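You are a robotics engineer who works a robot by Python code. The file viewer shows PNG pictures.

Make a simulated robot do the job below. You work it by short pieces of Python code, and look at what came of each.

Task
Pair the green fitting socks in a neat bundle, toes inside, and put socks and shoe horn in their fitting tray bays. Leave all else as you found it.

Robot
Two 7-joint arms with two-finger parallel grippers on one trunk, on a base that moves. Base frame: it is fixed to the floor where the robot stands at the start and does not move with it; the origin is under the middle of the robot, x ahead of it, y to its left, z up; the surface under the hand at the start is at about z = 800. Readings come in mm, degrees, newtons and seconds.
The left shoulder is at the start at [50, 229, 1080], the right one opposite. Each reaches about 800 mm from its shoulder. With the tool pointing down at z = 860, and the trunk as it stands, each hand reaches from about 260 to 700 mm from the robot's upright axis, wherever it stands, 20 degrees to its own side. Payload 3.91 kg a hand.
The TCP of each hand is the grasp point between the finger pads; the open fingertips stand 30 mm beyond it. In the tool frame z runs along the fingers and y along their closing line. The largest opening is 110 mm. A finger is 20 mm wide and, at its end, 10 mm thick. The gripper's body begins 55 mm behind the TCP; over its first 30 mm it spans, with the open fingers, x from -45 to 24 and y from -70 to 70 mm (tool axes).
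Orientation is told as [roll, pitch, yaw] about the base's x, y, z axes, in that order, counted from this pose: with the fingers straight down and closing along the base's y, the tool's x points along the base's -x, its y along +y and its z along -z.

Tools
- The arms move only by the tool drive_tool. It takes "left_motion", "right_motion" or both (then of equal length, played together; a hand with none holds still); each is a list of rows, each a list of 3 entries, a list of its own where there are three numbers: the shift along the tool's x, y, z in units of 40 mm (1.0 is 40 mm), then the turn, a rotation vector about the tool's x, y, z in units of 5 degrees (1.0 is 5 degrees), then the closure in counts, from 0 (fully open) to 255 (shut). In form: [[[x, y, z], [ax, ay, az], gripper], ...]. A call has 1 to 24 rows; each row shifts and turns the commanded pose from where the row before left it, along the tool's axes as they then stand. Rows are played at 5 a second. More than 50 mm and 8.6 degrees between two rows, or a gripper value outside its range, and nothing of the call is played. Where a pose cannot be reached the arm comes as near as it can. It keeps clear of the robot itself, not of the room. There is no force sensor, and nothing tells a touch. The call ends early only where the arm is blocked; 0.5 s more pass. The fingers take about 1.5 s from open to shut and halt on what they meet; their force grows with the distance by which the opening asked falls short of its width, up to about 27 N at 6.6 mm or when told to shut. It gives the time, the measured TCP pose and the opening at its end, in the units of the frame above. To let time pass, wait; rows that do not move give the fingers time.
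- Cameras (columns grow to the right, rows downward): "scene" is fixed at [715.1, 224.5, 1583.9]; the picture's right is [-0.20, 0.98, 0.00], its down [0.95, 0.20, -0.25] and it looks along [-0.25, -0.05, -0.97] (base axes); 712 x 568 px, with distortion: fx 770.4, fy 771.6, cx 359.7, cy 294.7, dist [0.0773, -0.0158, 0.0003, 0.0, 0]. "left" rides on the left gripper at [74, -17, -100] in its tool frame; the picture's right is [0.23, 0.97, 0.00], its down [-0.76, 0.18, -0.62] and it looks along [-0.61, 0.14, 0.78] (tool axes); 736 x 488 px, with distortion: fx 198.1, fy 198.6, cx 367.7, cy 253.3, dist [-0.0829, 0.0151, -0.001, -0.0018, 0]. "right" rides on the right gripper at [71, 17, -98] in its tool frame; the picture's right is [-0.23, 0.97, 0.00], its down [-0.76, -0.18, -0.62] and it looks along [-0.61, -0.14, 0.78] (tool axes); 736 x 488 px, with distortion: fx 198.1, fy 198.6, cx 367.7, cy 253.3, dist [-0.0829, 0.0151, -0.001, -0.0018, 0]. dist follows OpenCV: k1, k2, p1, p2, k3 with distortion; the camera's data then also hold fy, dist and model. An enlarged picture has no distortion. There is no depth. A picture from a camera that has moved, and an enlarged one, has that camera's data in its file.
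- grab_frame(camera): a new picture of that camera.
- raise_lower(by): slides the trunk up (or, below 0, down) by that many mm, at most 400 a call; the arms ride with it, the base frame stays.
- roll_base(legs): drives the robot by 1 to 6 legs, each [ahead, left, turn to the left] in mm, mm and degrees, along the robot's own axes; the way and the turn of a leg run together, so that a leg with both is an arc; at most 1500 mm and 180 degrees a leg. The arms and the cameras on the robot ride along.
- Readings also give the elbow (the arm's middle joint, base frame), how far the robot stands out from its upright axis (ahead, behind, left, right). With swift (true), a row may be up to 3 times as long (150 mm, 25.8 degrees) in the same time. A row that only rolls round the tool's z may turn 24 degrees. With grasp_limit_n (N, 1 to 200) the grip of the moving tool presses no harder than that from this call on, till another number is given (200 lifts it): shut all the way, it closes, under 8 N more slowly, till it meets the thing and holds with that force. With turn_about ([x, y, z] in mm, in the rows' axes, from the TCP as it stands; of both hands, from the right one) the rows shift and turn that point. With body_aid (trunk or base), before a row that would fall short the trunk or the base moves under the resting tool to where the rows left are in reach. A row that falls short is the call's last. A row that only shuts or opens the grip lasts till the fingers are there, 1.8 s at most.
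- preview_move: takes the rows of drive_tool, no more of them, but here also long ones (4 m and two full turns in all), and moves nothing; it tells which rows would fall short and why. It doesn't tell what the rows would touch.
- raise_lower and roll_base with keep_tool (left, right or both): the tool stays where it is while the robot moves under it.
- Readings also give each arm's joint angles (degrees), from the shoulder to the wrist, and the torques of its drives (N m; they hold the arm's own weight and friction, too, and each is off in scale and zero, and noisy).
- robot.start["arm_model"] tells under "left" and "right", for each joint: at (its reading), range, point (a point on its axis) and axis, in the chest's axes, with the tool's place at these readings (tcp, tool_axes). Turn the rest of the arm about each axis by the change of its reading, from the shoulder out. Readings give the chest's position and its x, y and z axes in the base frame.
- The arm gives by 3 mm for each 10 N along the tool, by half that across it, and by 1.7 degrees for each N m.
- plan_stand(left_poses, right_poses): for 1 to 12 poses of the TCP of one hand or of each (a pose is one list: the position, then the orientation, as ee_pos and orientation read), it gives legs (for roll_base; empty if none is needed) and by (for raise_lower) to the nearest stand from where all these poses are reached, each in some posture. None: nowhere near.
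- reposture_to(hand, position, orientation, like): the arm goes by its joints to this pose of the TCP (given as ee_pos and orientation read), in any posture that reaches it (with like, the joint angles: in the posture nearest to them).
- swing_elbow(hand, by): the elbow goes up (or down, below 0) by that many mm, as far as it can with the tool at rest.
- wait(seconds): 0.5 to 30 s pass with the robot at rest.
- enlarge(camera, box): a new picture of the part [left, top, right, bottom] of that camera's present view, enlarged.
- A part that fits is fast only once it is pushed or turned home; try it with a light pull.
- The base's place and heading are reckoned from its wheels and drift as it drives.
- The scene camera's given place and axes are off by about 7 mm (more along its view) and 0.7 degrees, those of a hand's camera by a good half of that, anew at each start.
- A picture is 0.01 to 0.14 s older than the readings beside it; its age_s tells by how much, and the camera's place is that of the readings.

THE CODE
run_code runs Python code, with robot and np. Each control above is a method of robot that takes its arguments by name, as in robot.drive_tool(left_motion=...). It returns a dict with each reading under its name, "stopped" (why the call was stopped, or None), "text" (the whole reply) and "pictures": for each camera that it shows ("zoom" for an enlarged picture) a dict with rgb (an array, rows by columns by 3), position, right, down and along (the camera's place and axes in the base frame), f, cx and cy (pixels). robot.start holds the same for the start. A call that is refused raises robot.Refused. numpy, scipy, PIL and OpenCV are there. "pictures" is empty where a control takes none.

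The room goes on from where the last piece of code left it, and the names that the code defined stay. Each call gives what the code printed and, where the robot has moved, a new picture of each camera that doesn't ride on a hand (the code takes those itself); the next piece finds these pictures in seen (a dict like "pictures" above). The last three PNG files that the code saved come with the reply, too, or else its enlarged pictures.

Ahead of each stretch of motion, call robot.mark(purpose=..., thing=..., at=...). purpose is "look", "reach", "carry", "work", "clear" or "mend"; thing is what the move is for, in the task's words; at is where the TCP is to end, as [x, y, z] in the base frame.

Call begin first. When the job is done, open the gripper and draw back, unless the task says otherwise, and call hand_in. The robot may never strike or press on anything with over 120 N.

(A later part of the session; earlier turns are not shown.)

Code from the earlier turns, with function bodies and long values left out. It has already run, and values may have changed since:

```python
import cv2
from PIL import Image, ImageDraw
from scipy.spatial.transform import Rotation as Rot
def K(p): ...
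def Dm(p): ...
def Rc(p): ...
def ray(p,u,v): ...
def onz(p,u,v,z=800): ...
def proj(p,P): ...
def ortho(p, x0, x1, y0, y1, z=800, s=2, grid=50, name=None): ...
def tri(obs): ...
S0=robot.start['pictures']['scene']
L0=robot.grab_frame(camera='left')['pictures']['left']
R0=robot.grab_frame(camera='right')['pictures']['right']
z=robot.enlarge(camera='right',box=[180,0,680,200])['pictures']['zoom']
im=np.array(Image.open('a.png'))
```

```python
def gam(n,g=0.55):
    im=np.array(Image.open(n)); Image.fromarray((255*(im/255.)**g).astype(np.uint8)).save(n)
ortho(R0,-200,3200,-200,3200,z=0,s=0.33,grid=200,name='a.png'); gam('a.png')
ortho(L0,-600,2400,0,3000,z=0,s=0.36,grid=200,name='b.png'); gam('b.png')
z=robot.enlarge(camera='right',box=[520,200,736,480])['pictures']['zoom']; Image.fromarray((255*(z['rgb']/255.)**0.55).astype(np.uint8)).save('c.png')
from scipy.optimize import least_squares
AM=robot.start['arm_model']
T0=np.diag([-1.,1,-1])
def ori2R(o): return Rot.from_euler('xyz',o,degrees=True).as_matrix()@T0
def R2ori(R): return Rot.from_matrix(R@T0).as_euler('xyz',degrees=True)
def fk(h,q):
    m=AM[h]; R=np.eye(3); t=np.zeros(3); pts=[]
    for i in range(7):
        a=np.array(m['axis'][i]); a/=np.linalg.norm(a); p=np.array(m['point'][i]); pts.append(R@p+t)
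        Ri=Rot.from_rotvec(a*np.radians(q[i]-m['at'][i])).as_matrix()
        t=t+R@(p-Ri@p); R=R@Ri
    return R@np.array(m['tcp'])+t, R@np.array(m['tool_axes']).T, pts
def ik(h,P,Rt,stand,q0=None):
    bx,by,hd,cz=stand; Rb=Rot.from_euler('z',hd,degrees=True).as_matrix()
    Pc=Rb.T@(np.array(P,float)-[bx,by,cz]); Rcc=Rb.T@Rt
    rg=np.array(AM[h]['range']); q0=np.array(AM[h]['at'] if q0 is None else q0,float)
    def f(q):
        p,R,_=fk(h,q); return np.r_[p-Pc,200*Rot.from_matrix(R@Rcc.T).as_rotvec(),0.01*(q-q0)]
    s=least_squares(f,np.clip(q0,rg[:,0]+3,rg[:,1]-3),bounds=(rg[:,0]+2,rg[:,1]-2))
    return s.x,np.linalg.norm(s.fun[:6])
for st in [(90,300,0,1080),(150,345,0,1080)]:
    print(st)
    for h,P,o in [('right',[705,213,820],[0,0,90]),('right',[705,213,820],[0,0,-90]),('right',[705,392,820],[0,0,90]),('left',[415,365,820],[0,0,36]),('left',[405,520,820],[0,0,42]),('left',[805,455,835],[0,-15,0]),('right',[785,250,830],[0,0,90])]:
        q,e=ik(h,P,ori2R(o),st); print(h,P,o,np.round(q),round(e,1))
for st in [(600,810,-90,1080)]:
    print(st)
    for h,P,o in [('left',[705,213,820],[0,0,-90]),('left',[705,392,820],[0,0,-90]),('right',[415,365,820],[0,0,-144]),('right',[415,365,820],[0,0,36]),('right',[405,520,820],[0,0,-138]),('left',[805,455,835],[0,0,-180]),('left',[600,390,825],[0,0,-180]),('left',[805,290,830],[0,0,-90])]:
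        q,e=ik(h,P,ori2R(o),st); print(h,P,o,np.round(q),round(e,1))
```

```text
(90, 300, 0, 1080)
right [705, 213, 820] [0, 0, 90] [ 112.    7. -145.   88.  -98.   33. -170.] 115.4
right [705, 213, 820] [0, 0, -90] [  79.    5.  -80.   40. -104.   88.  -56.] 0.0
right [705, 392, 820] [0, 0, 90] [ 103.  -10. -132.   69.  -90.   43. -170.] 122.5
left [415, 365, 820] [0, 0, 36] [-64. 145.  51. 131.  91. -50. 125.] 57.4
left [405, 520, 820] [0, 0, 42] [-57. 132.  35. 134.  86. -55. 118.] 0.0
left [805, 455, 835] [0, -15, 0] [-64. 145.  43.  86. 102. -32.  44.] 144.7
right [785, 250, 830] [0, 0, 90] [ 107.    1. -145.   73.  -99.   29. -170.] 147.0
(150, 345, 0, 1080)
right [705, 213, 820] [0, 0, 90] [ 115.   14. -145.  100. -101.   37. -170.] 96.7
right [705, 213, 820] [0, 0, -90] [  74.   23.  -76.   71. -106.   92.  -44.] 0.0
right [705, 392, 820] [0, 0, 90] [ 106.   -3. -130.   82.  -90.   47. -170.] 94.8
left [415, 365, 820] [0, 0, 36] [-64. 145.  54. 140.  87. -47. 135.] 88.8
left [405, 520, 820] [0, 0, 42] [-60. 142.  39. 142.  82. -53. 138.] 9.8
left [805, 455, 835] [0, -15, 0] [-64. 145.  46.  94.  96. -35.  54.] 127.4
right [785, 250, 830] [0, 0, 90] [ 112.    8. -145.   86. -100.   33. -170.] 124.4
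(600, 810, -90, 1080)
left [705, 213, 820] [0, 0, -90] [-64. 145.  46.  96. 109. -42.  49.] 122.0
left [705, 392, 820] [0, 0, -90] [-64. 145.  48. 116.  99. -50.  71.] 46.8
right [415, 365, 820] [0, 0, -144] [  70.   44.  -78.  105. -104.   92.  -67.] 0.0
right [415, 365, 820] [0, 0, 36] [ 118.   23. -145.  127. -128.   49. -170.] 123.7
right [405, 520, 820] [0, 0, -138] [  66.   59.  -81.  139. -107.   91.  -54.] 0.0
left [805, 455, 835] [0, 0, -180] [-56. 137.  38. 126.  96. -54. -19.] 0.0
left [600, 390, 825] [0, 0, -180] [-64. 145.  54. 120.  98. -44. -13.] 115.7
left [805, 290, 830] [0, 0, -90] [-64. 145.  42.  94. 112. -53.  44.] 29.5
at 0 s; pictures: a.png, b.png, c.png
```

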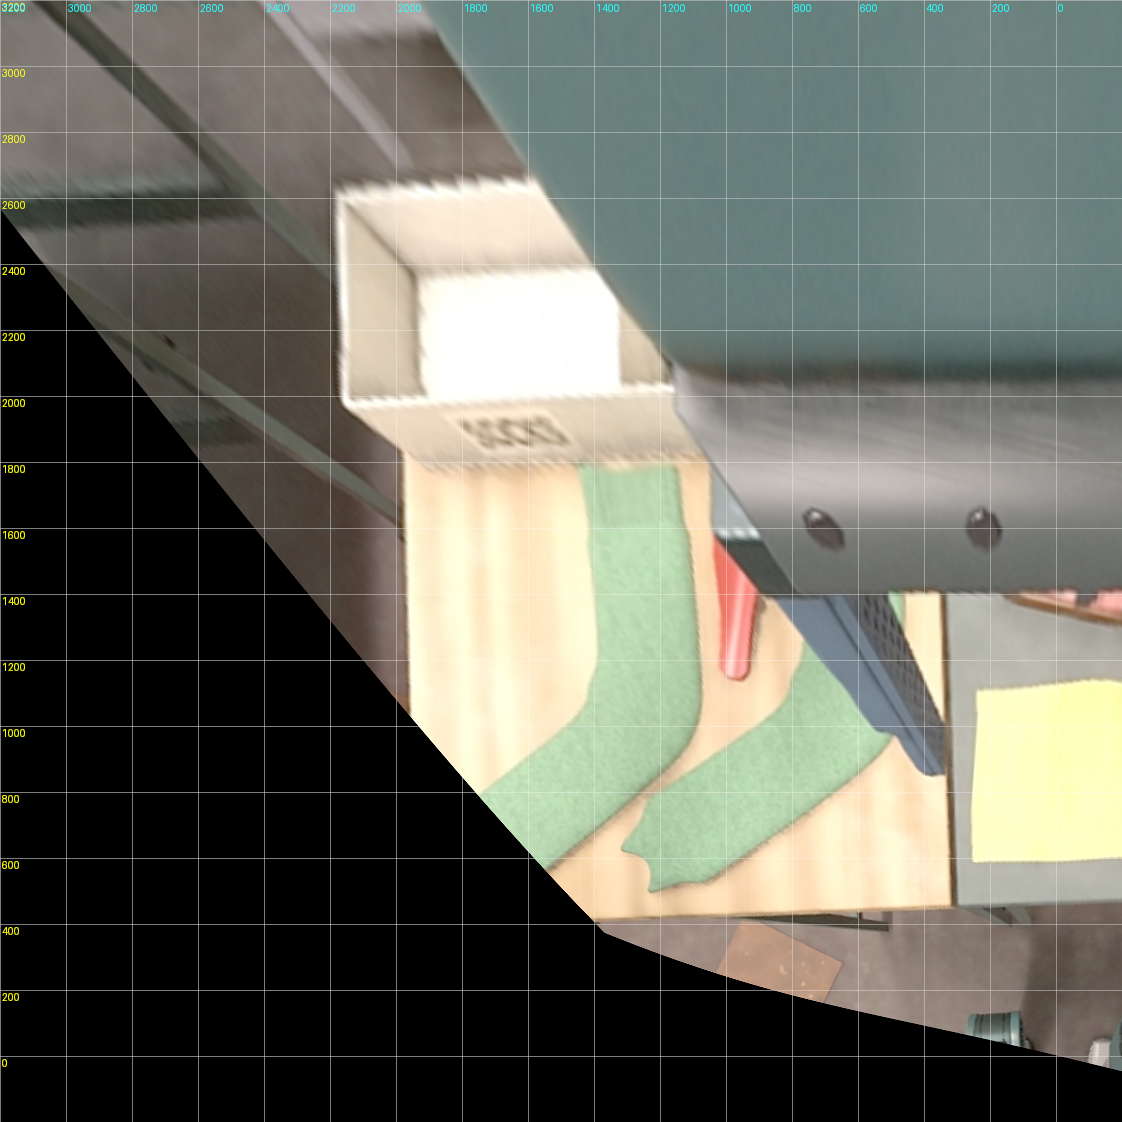

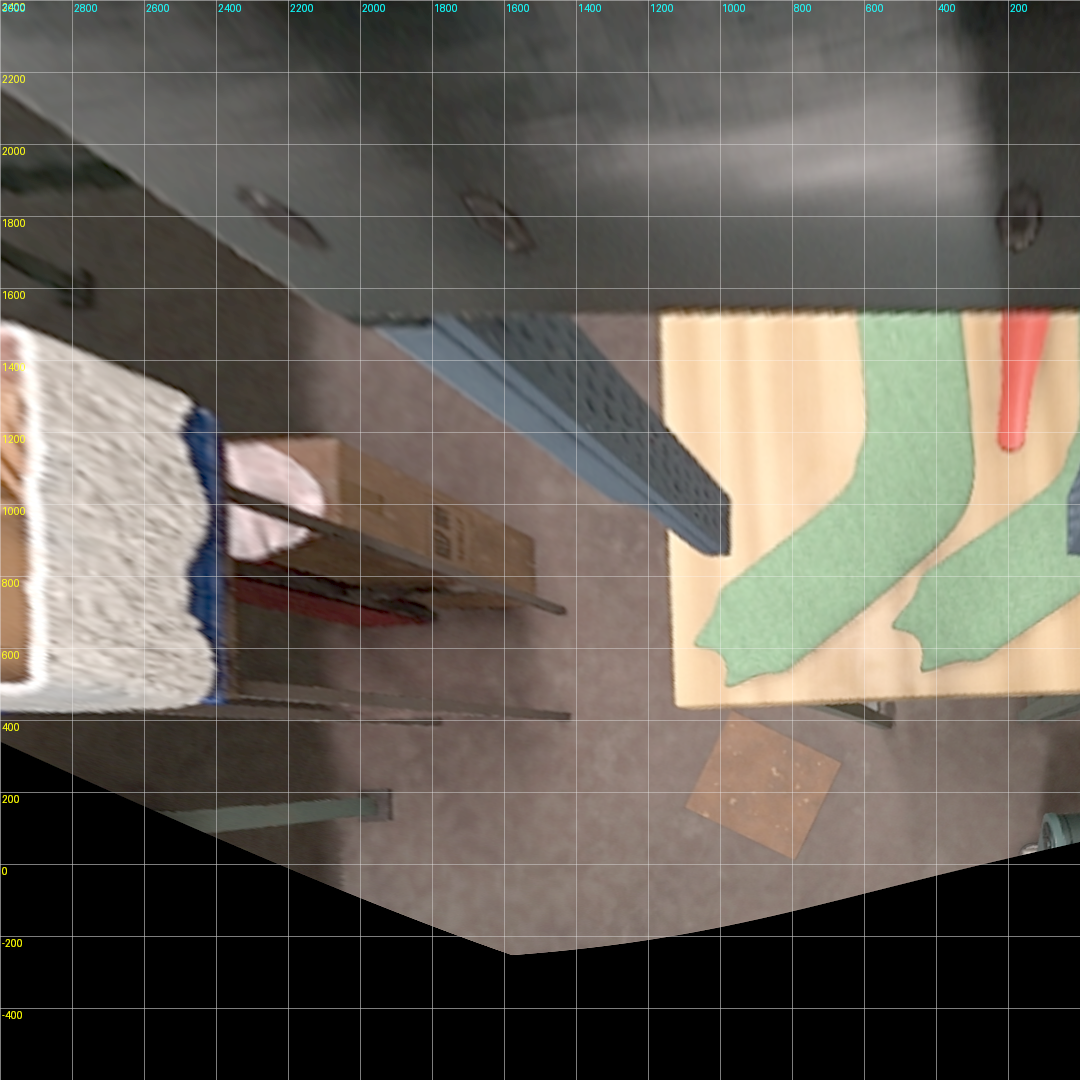

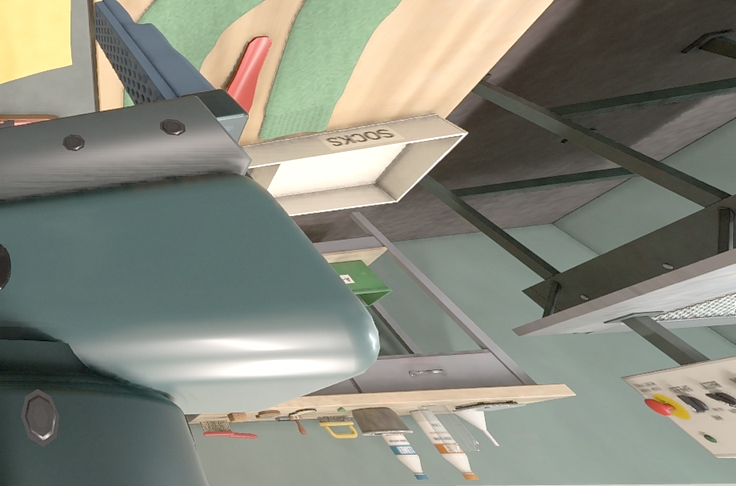

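```python
rng=np.random.default_rng(0)
def ik_good(h,P,Rt,stand,n=10,seeds=[]):
    bx,by,hd,cz=stand; Rb=Rot.from_euler('z',hd,degrees=True).as_matrix()
    Pc=Rb.T@(np.array(P,float)-[bx,by,cz]); Rcc=Rb.T@Rt
    rg=np.array(AM[h]['range']); mid=rg.mean(1); half=(rg[:,1]-rg[:,0])/2
    def f(q):
        p,R,pts=fk(h,q); return np.r_[p-Pc,200*Rot.from_matrix(R@Rcc.T).as_rotvec(),1.0*((q-mid)/half)**3]
    out=[]
    for s0 in list(seeds)+[mid+half*rng.uniform(-.7,.7,7) for _ in range(n)]:
        s=least_squares(f,s0,bounds=(rg[:,0]+1,rg[:,1]-1),max_nfev=60)
        e=np.linalg.norm(s.fun[:6]); out.append((s.cost,s.x,e,np.min(half-abs(s.x-mid)),fk(h,s.x)[2][3]))
    out.sort(key=lambda a:a[0]); return out
st=(600,810,-90,1080)
for h,P,o in [('left',[705,213,820],[0,0,-90]),('left',[705,392,820],[0,0,-90]),('left',[805,455,835],[0,0,-180]),('left',[805,455,835],[0,0,0]),('left',[600,390,825],[0,0,-180]),('left',[600,390,825],[0,0,0]),('left',[805,290,830],[0,0,-90]),('right',[415,365,820],[0,0,-144]),('right',[405,520,820],[0,0,-138])]:
    out=ik_good(h,P,ori2R(o),st,n=6); print(h,P,o)
    last=None
    for c,q,e,m,el in out[:4]:
        if e<1 and (last is None or abs(q-last).max()>10): print('    ',np.round(q),round(e,1),round(m),np.round(el)); last=q
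```

```text
left [705, 213, 820] [0, 0, -90]
     [ 83.  13. -90.  52.  86. -84.  39.] 0.0 31 [354. 279. -38.]
left [705, 392, 820] [0, 0, -90]
     [ 86.  34. -99. 107.  84. -81.  74.] 0.0 34 [318. 384. -20.]
     [ 75.  34. -85. 107.  77. -91.  73.] 0.0 24 [309. 385. -69.]
     [  89.   33. -102.  107.  -94.   78. -106.] 0.0 37 [320. 382.  -7.]
left [805, 455, 835] [0, 0, -180]
     [ 76.  57. -86. 126.  79. -88. -21.] 0.0 18 [230. 478. -43.]
     [ 65.  56. -73. 126.  76. -95. -22.] 0.0 18 [224. 475. -76.]
     [  73.   57.  -83.  126. -101.   90.  159.] 0.0 13 [229. 478. -51.]
left [805, 455, 835] [0, 0, 0]
     [ 87.  57. -98. 126. -98.  82. -20.] 0.0 18 [236. 478. -13.]
     [ 81.  57. -91. 126.  81. -86. 160.] 0.0 12 [232. 479. -31.]
     [ 68.  56. -76. 126.  77. -93. 158.] 0.0 14 [226. 476. -67.]
left [600, 390, 825] [0, 0, -180]
     [ 87.  15. -98.  95. -94.  82. 171.] 0.0 1 [354. 290. -21.]
left [600, 390, 825] [0, 0, 0]
     [ 85.  15. -96.  95.  84. -84. 171.] 0.0 1 [353. 291. -29.]
left [805, 290, 830] [0, 0, -90]
     [ 86.  39. -94.  86.  87. -83.  47.] 0.0 32 [302. 409. -21.]
     [  89.   39.  -99.   86.  -90.   80. -133.] 0.0 35 [304. 408.  -9.]
     [  64.   35.  -62.   86.   68. -100.   43.] 0.1 15 [ 291.  394. -106.]
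right [415, 365, 820] [0, 0, -144]
     [ 84.  45. -95. 105.  83. -82. 115.] 0.0 33 [ 282. -434.  -26.]
right [405, 520, 820] [0, 0, -138]
     [  81.   59.  -98.  139. -105.   83.  -51.] 0.0 5 [ 223. -485.  -29.]
     [ 77.  59. -94. 139.  75. -85. 128.] 0.0 5 [ 220. -486.  -40.]
at 0 s; pictures: none, as the robot has not moved
```

```python
robot.mark(purpose='reach',thing='green fitting socks',at=[652,405,974])
r=robot.roll_base(legs=[[0,600,0],[94,565,-90],[80,190,0]])
print(r['text'])
cur=r
L1=robot.grab_frame(camera='left')['pictures']['left']; R1=robot.grab_frame(camera='right')['pictures']['right']
Image.fromarray(L1['rgb']).resize((1472,976),Image.LANCZOS).save('a.png'); Image.fromarray(R1['rgb']).resize((1472,976),Image.LANCZOS).save('b.png')
```

```text
clock: 16.1
left_ee_pos: [889.5, 462.4, 1010.7]
left_orientation: [0.0, 0.0, -90.1]
left_grip_width: 110.3
left_joint angles: [-20.6, 117.8, 27.1, 108.7, 115.8, -85.5, 29.1]
left_joint torques: [8.21, 7.74, 5.22, -1.93, -0.05, -0.03, -0.01]
left_elbow: [1019.2, 735.0, 1217.0]
right_ee_pos: [563.1, 439.5, 974.6]
right_orientation: [0.0, 0.0, -90.2]
right_grip_width: 110.2
right_joint angles: [89.3, 5.7, -73.9, 89.2, -90.9, 106.0, -96.8]
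right_joint torques: [12.31, 1.51, 5.42, 0.88, -0.13, 0.05, 0.07]
right_elbow: [280.4, 494.7, 1081.7]
trunk travel left (down, up): [-300.0, 203.0]
robot x, y, heading: [522.5, 854.8, -90.3]
stands out: [459.0, 295.0, 572.0, 299.0]
chest position: [521.9, 853.7, 1079.7]
chest axes: [[-0.0035, -1.0, 0.0], [1.0, -0.0035, 0.0], [0.0, 0.0, 1.0]]
stopped in leg 3: the robot was blocked (the scanner: something stands in the base's way); the commanded pose is now the measured one
at 16 s; pictures: scene, a.png, b.png
```

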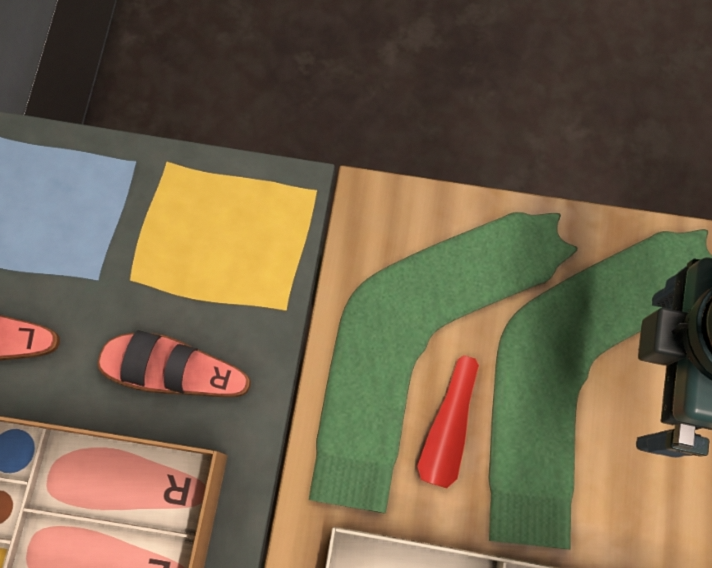

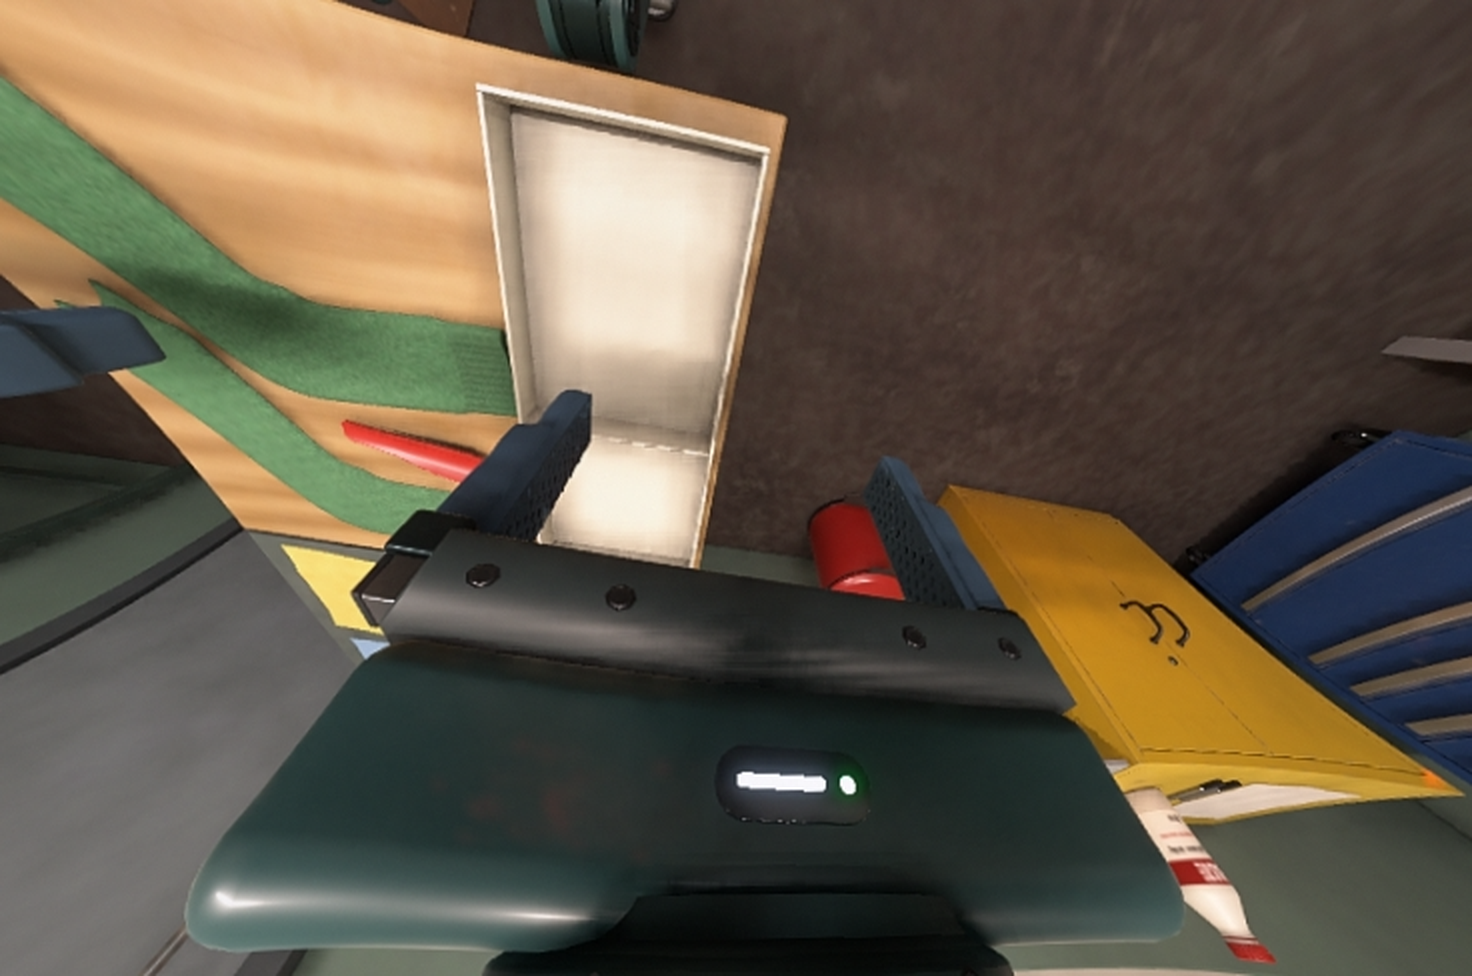

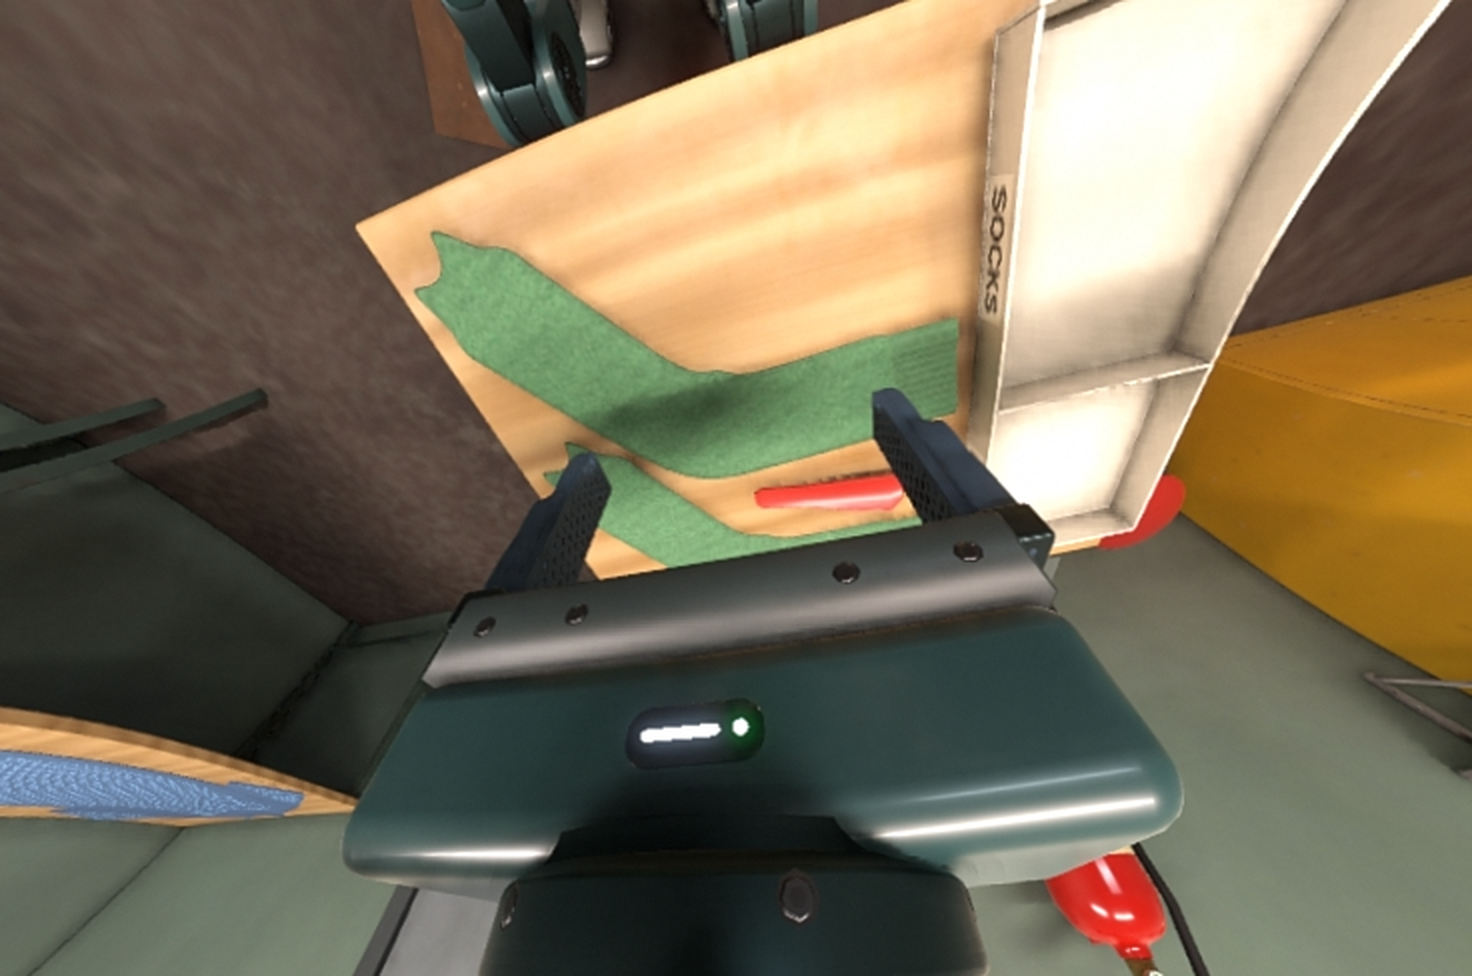

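```python
from scipy.spatial import cKDTree
from scipy import ndimage as ndi
S1=seen['scene']
d=np.abs(S1['rgb'].astype(float)-S0['rgb'].astype(float)).mean(2)
print('shift',cv2.phaseCorrelate(S0['rgb'][200:560,250:500].mean(2),S1['rgb'][200:560,250:500].mean(2)))
def greenness(rgb):
    a=rgb.astype(np.float32); return (a[...,1]-a[...,0])/(a.sum(2)+30)*3
def sock_edges(p):
    # sub-pixel edge points between green cloth and orange wood
    a=p['rgb'].astype(np.float32); g=cv2.GaussianBlur(a[...,1]-a[...,0],(0,0),0.7)
    br=a.sum(2)/3
    green=((a[...,1]-a[...,0])>0.14*br)&((a[...,1]-a[...,2])>0.16*br)&(br>35)
    wood=((a[...,0]-a[...,1])>0.08*br)&((a[...,1]-a[...,2])>0.1*br)&(br>70)
    green=ndi.binary_opening(green,iterations=2); wood=ndi.binary_opening(wood,iterations=1)
    near=ndi.binary_dilation(green,iterations=3)&ndi.binary_dilation(wood,iterations=3)
    lev=(np.median(g[green])+np.median(g[wood]))/2
    g=g-lev; pts=[]
    m=(g[:,:-1]*g[:,1:]<0)&near[:,:-1]; v,u=np.nonzero(m); pts.append(np.c_[u+g[v,u]/(g[v,u]-g[v,u+1]),v])
    m=(g[:-1]*g[1:]<0)&near[:-1]; v,u=np.nonzero(m); pts.append(np.c_[u,v+g[v,u]/(g[v,u]-g[v+1,u])])
    return np.vstack(pts)
def nrm(p,uv): 
    n=cv2.undistortPointsIter(np.asarray(uv,float).reshape(-1,1,2),K(p),Dm(p),None,None,(3,100,1e-9))[:,0]; return np.c_[n,np.ones(len(n))]
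print(tri([(L1,481/2,87/2),(R1,1044/2,3/2)]))
for nm,o in [('toe',[(L1,92/2,280/2),(R1,568/2,442/2)]),('horn',[(L1,344/2,428/2),(R1,755/2,498/2)]),('div',[(L1,711/2,455/2),(R1,1212/2,364/2)])]:
    print(nm,tri(o))
ortho(R1,300,950,100,650,z=790,name='a.png'); ortho(L1,300,950,100,650,z=790,name='b.png'); ortho(S0,300,950,100,650,z=790,name='c.png')
```

```text
shift ((-0.009860564705320485, 0.029909231443724593), 0.9352700656157413)
(array([725.58009623, 556.04856528, 819.35657496]), [2.6596024591107352, 2.6596024591108285])
toe (array([417.57415885, 395.0882798 , 801.01617344]), [0.7394870002182988, 0.7394870002182549])
horn (array([547.0815052 , 299.32562276, 793.08104426]), [2.615921623413985, 2.615921623414052])
div (array([890.73197334, 356.49829033, 813.62025987]), [2.3477019337872163, 2.347701933787376])
at 16 s; pictures: a.png, b.png, c.png
```

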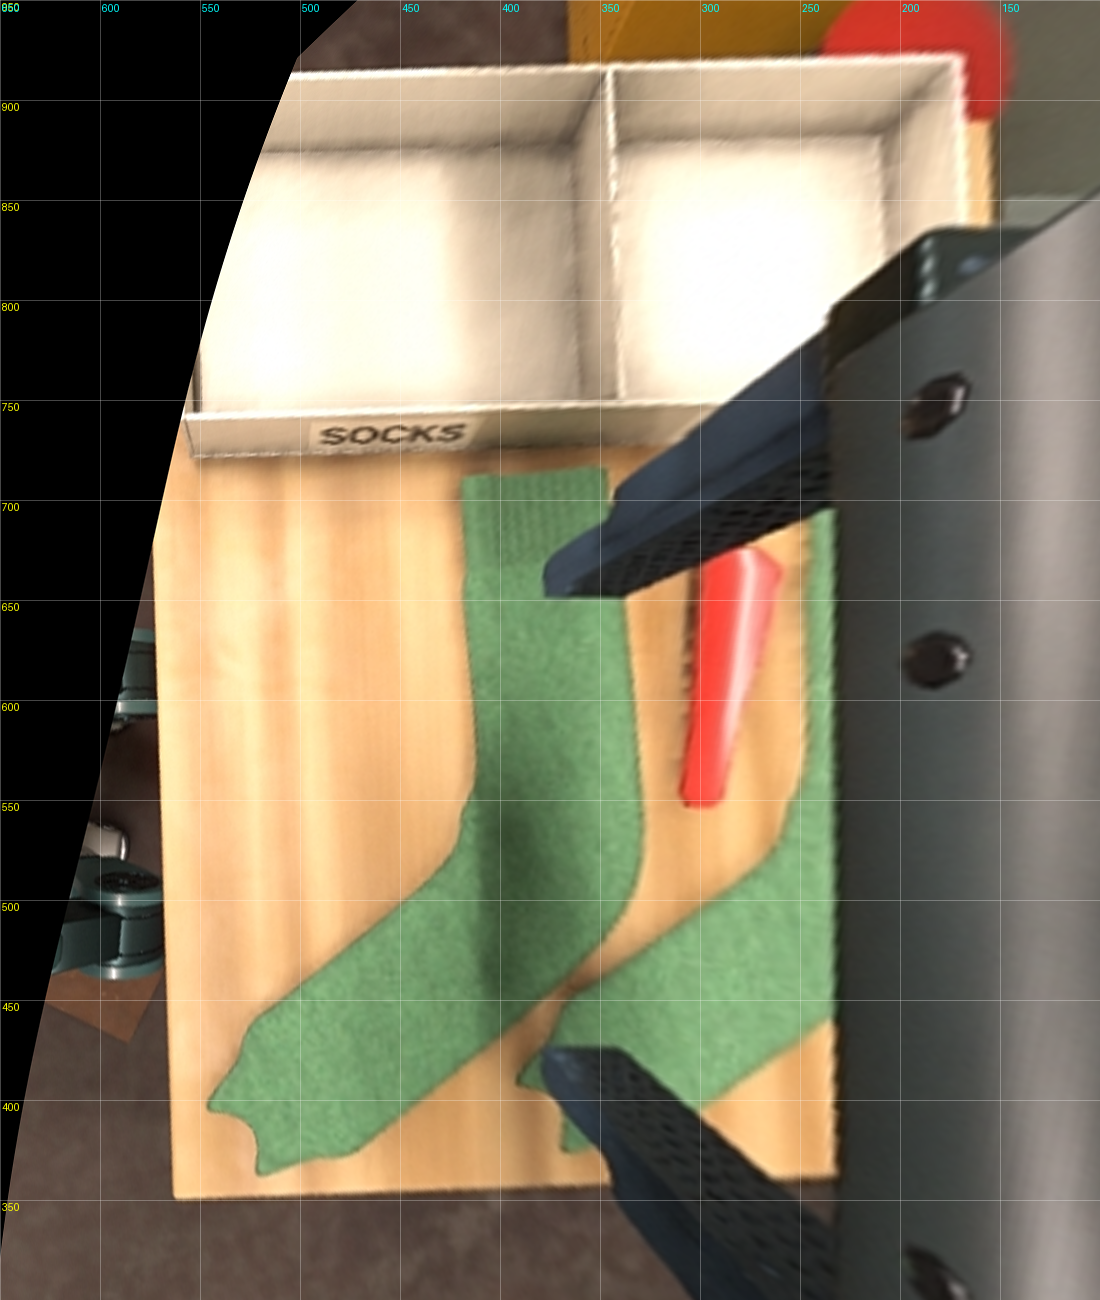

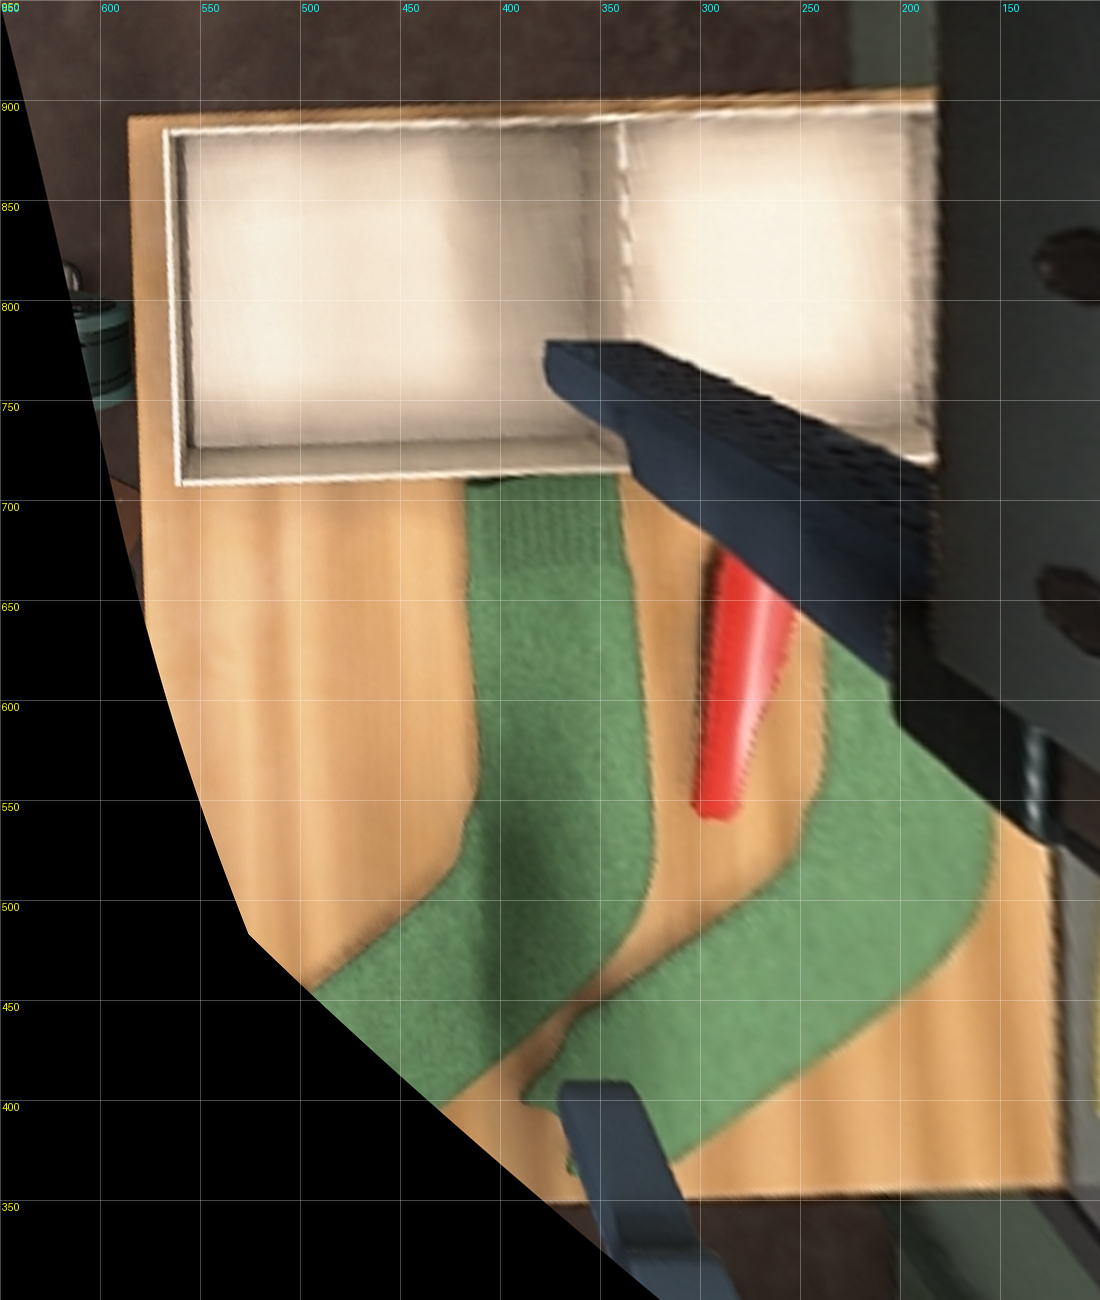

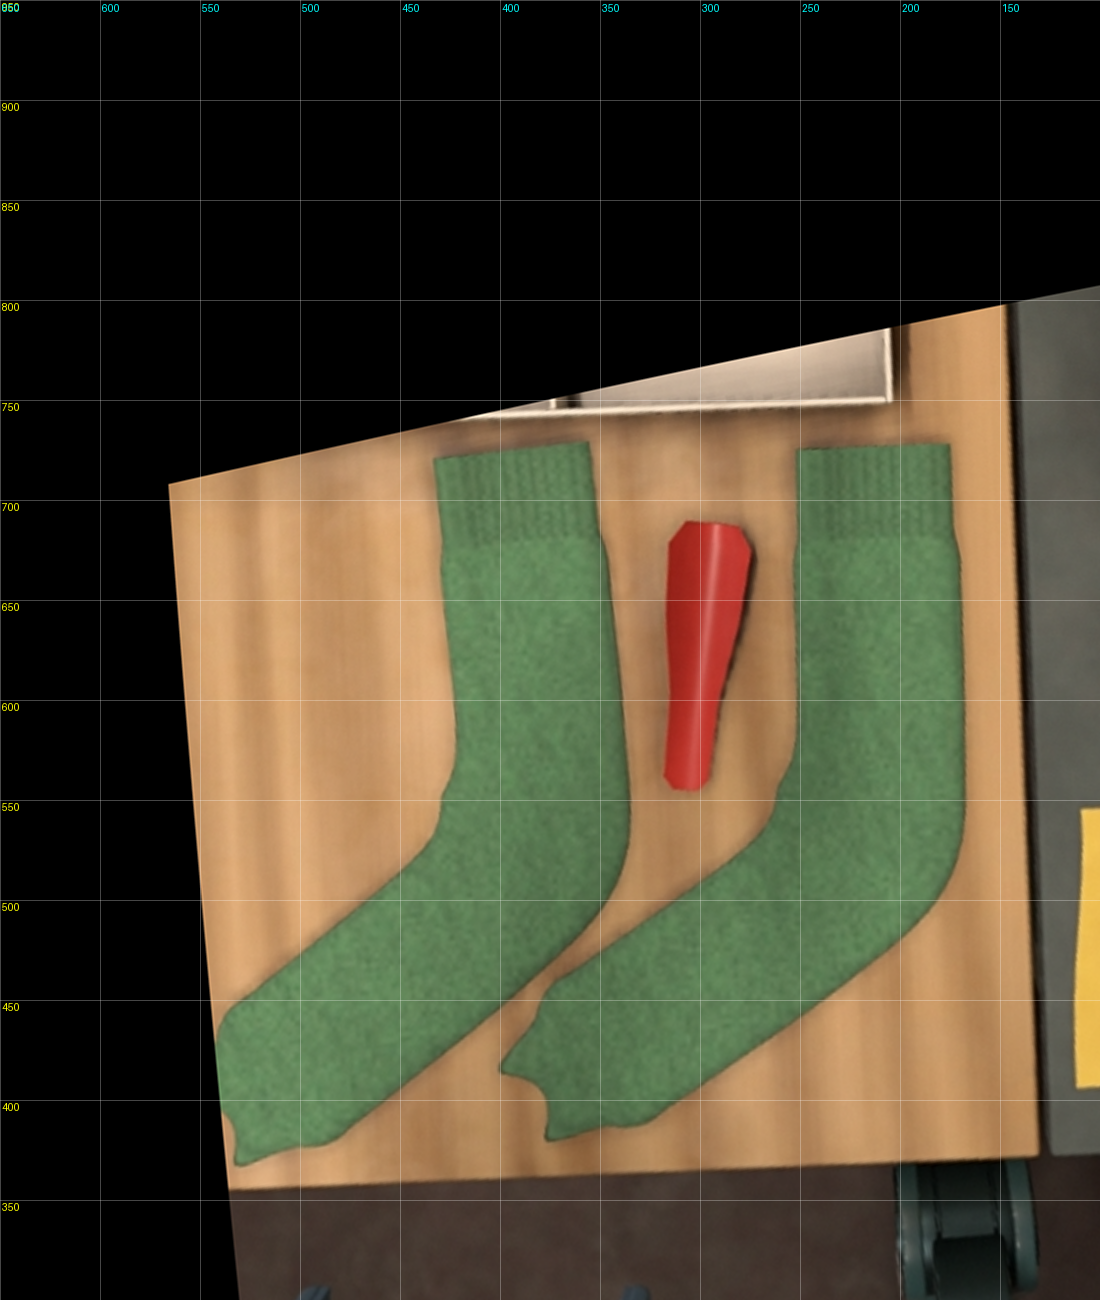

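```python
# signed distance field of the scene outline
Es=sock_edges(S0)
def normals(E,k=7):
    t=cKDTree(E); _,ii=t.query(E,k); N=[]
    for i in ii:
        c=E[i]-E[i].mean(0); N.append(np.linalg.svd(c)[2][1])
    return t,np.array(N)
Ts,Ns=normals(Es)
def corr(p,c):
    q=dict(p); R=Rc(p); dR=Rot.from_rotvec(np.radians(c[3:6])).as_matrix(); Rn=dR@R
    q['right'],q['down'],q['along']=Rn; q['position']=np.array(p['position'])+R.T@c[:3]; return q
def odo(p,o):
    q=dict(p); Rz=Rot.from_euler('z',o[2],degrees=True).as_matrix(); c=np.array([550,350,0.])
    for k in ['right','down','along']: q[k]=Rz@np.array(p[k])
    q['position']=Rz@(np.array(p['position'])-c)+c+[o[0],o[1],0]; return q
views=[]
def add_view(p,h,old=False,sub=3,maskfn=None):
    E=sock_edges(p); P=np.array([onz(p,u,v,792) for u,v in E])
    ok=(P[:,0]>350)&(P[:,0]<740)&(P[:,1]>150)&(P[:,1]<540)
    if maskfn is not None: ok&=maskfn(P)
    E=E[ok][::sub]; views.append(dict(p=p,h=h,old=old,E=E,n=nrm(p,E)))
add_view(L0,'left',True); add_view(R0,'right',True); add_view(L1,'left'); add_view(R1,'right')
def cams(x):
    S=odo(corr(S0,x[0:6]),x[18:21]); out=[]
    for i,v in enumerate(views):
        q=corr(corr(v['p'],x[6:12] if v['h']=='left' else x[12:18]),x[22+6*i:28+6*i])
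        out.append(odo(q,x[18:21]) if v['old'] else q)
    return S,out
def backp(q,n,z):
    d=n@Rc(q); o=np.array(q['position']); return o+d*((z-o[2])/d[:,2])[:,None]
def resid(x,as_,scale):
    S,qs=cams(x); rs=[]
    for v,q,a in zip(views,qs,as_):
        P=backp(q,v['n'],x[21]); uv=proj(S,P); e=((uv-Es[a])*Ns[a]).sum(1)
        dist=np.linalg.norm(P-q['position'],axis=1); sig=np.sqrt(0.3**2+(0.35*dist/200*dist/(q['position'][2]-x[21]))**2)
        e=e/sig; e=np.sign(e)*scale*np.sqrt(np.log1p((e/scale)**2)); rs.append(e*0.5)
    pr=[x[0:6]/[5,5,9,.5,.5,.5],x[6:12]/[2.5,2.5,2.5,.3,.3,.3],x[12:18]/[2.5,2.5,2.5,.3,.3,.3],x[18:21]/[20,20,1.5],[(x[21]-795)/15],x[22:]/np.tile([.6,.6,.6,.08,.08,.08],len(views))]
    return np.concatenate(rs+pr+extra(x))
extra=lambda x:[]
def BA(x,scales=(30,15,8,4,2,1.5,1.5)):
    x=np.r_[x,np.zeros(22+6*len(views)-len(x))]
    for sc in scales:
        S,qs=cams(x); as_=[Ts.query(proj(S,backp(q,v['n'],x[21])))[1] for v,q in zip(views,qs)]
        s=least_squares(resid,x,args=(as_,sc),max_nfev=8); x=s.x
    C=np.linalg.inv(s.jac.T@s.jac); return x,np.sqrt(np.diag(C)),s
x=np.zeros(22); x[21]=790; x[18:21]=[-12,-10,0]
X,sd,s=BA(x)
np.set_printoptions(precision=2,suppress=True,linewidth=150)
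print('scene',X[:6],sd[:6]);print('L',X[6:12],sd[6:12]);print('R',X[12:18],sd[12:18]);print('odo',X[18:21],sd[18:21]);print('z',X[21],sd[21], 'rms',np.sqrt(np.mean(s.fun**2)),len(s.fun))
def CS(p): return odo(corr(p,X[0:6]),X[18:21])
def CH(p,h): return corr(p,X[6:12] if h=='left' else X[12:18])
def tool_pts(r,h,pts): return np.array(r[h+'_ee_pos'])+np.array(pts,float)@ori2R(r[h+'_orientation']).T
def fingers_overlay(p,r,h,name,box=(200,150,550,330),k=4):
    w=r[h+'_grip_width']/2; I=Image.fromarray(p['rgb']).crop(box).resize(((box[2]-box[0])*k,(box[3]-box[1])*k),Image.LANCZOS); d=ImageDraw.Draw(I)
    for sg in (1,-1):
        for pts in ([[10,sg*w,-20],[10,sg*w,30],[-10,sg*w,30],[-10,sg*w,-20]],[[10,sg*w,30],[10,sg*(w+10),30],[10,sg*(w+10),10]]):
            uv=(proj(CH(p,h),tool_pts(r,h,pts))+0.5-box[:2])*k; d.line([tuple(a) for a in uv],fill=(255,0,0))
    I.save(name)
fingers_overlay(L1,cur,'left','a.png'); fingers_overlay(R1,cur,'right','b.png')
```

```text
scene [-2.98  3.71 -2.11  0.19 -0.25 -0.03] [3.24 3.55 5.36 0.23 0.21 0.21]
L [ 0.9  -1.2   3.44  0.22 -0.42 -0.05] [2.18 1.85 1.79 0.15 0.15 0.16]
R [-1.21  0.51 -4.44  0.2  -0.25 -0.2 ] [2.12 1.83 1.81 0.13 0.15 0.17]
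odo [-15.66 -17.07  -0.53] [4.37 4.03 0.19]
z 784.8787835000097 3.316849204520529 rms 0.379685379214964 1541
at 16 s; pictures: a.png, b.png
```

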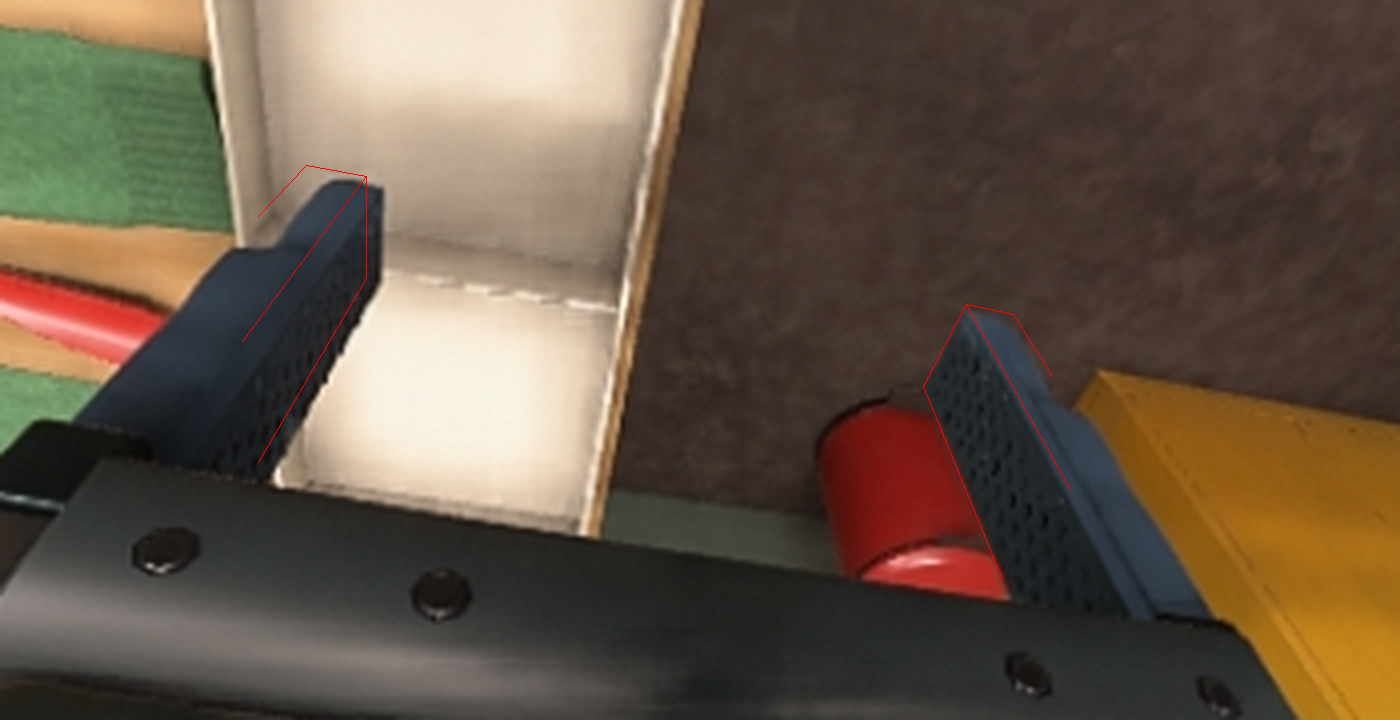

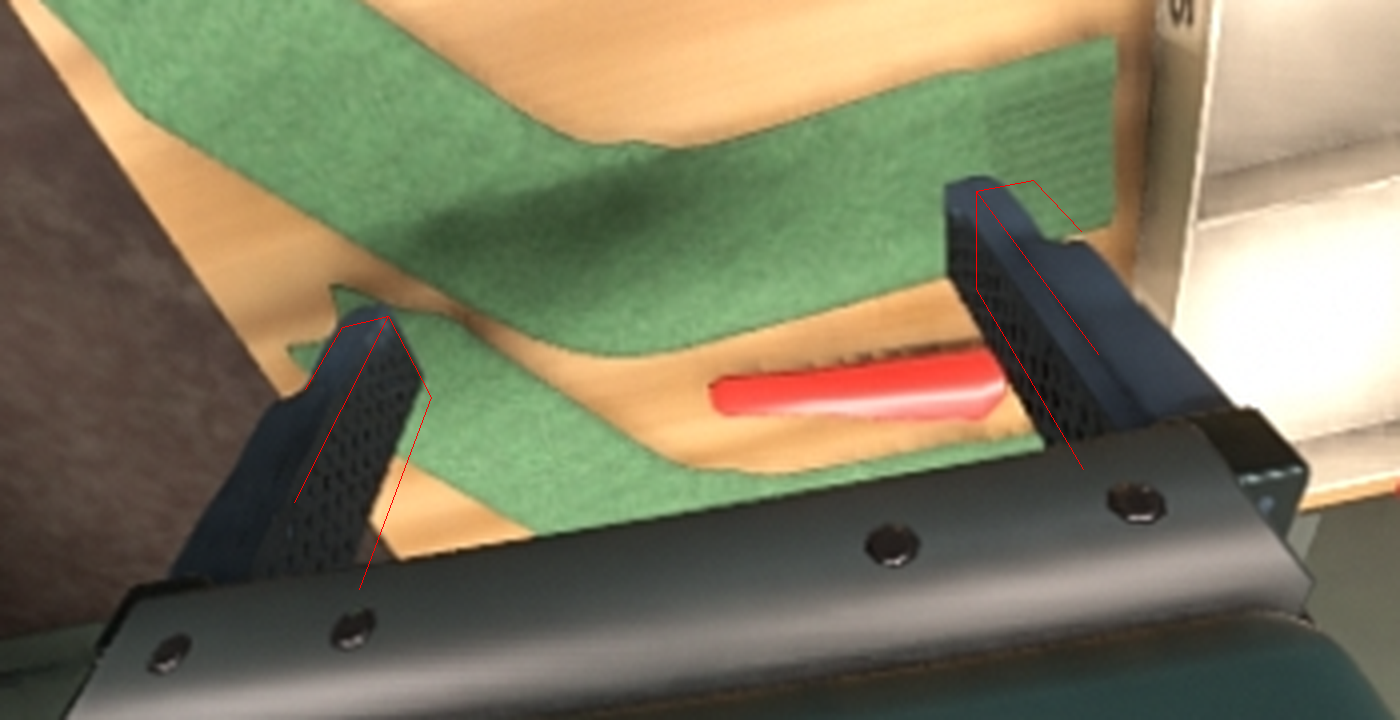

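```python
def px4(a,b): return np.array([a/4+200-0.5,b/4+150-0.5])
FT={'left':(L1,[([10,-55.1,30],px4(384,188)),([-10,-55.1,30],px4(382,282)),([10,55.1,30],px4(965,311)),([-10,55.1,30],px4(924,386))]),
    'right':(R1,[([10,55.1,30],px4(946,185)),([-10,55.1,30],px4(947,278)),([10,-55.1,30],px4(390,307)),([-10,-55.1,30],px4(425,376))])}
r1=dict(cur)
def extra(x):
    out=[]
    for h,(p,l) in FT.items():
        q=corr(p,x[6:12] if h=='left' else x[12:18])
        uv=proj(q,tool_pts(r1,h,[a for a,b in l])); out.append(((uv-np.array([b for a,b in l]))/0.7).ravel())
    return out
X,sd,s=BA(X,scales=(3,1.5,1.5))
def rep():
    print('scene',X[:6],sd[:6]);print('L',X[6:12],sd[6:12]);print('R',X[12:18],sd[12:18]);print('odo',X[18:21],sd[18:21]);print('z',X[21],sd[21], 'rms',np.sqrt(np.mean(s.fun**2)),len(s.fun)); print([e*0.7 for e in extra(X)])
rep()
ZT=X[21]
ortho(CS(S0),320,780,120,580,z=ZT,s=2.5,grid=25,name='a.png'); ortho(CH(R1,'right'),320,920,120,600,z=ZT,s=2,grid=25,name='b.png')
```

```text
scene [-0.82  0.6   2.1  -0.01 -0.24  0.22] [2.89 3.2  2.58 0.22 0.21 0.15]
L [-0.66 -1.62 -1.24  0.36 -0.49  0.13] [0.43 0.48 0.62 0.14 0.12 0.11]
R [  1.61   3.76 -10.67   0.16  -0.3   -0.01] [0.45 0.46 0.65 0.13 0.13 0.11]
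odo [ -6.45 -11.66  -0.59] [1.96 1.65 0.18]
z 795.1009575345759 1.2630544830564556 rms 0.40947817193103986 1557
[array([ 0.2 , -0.97,  0.25,  0.11, -0.1 , -0.57, -0.46,  0.62]), array([ 0.45, -0.09,  0.74,  0.4 , -1.13, -0.78,  0.3 ,  1.65])]
at 16 s; pictures: a.png, b.png
```

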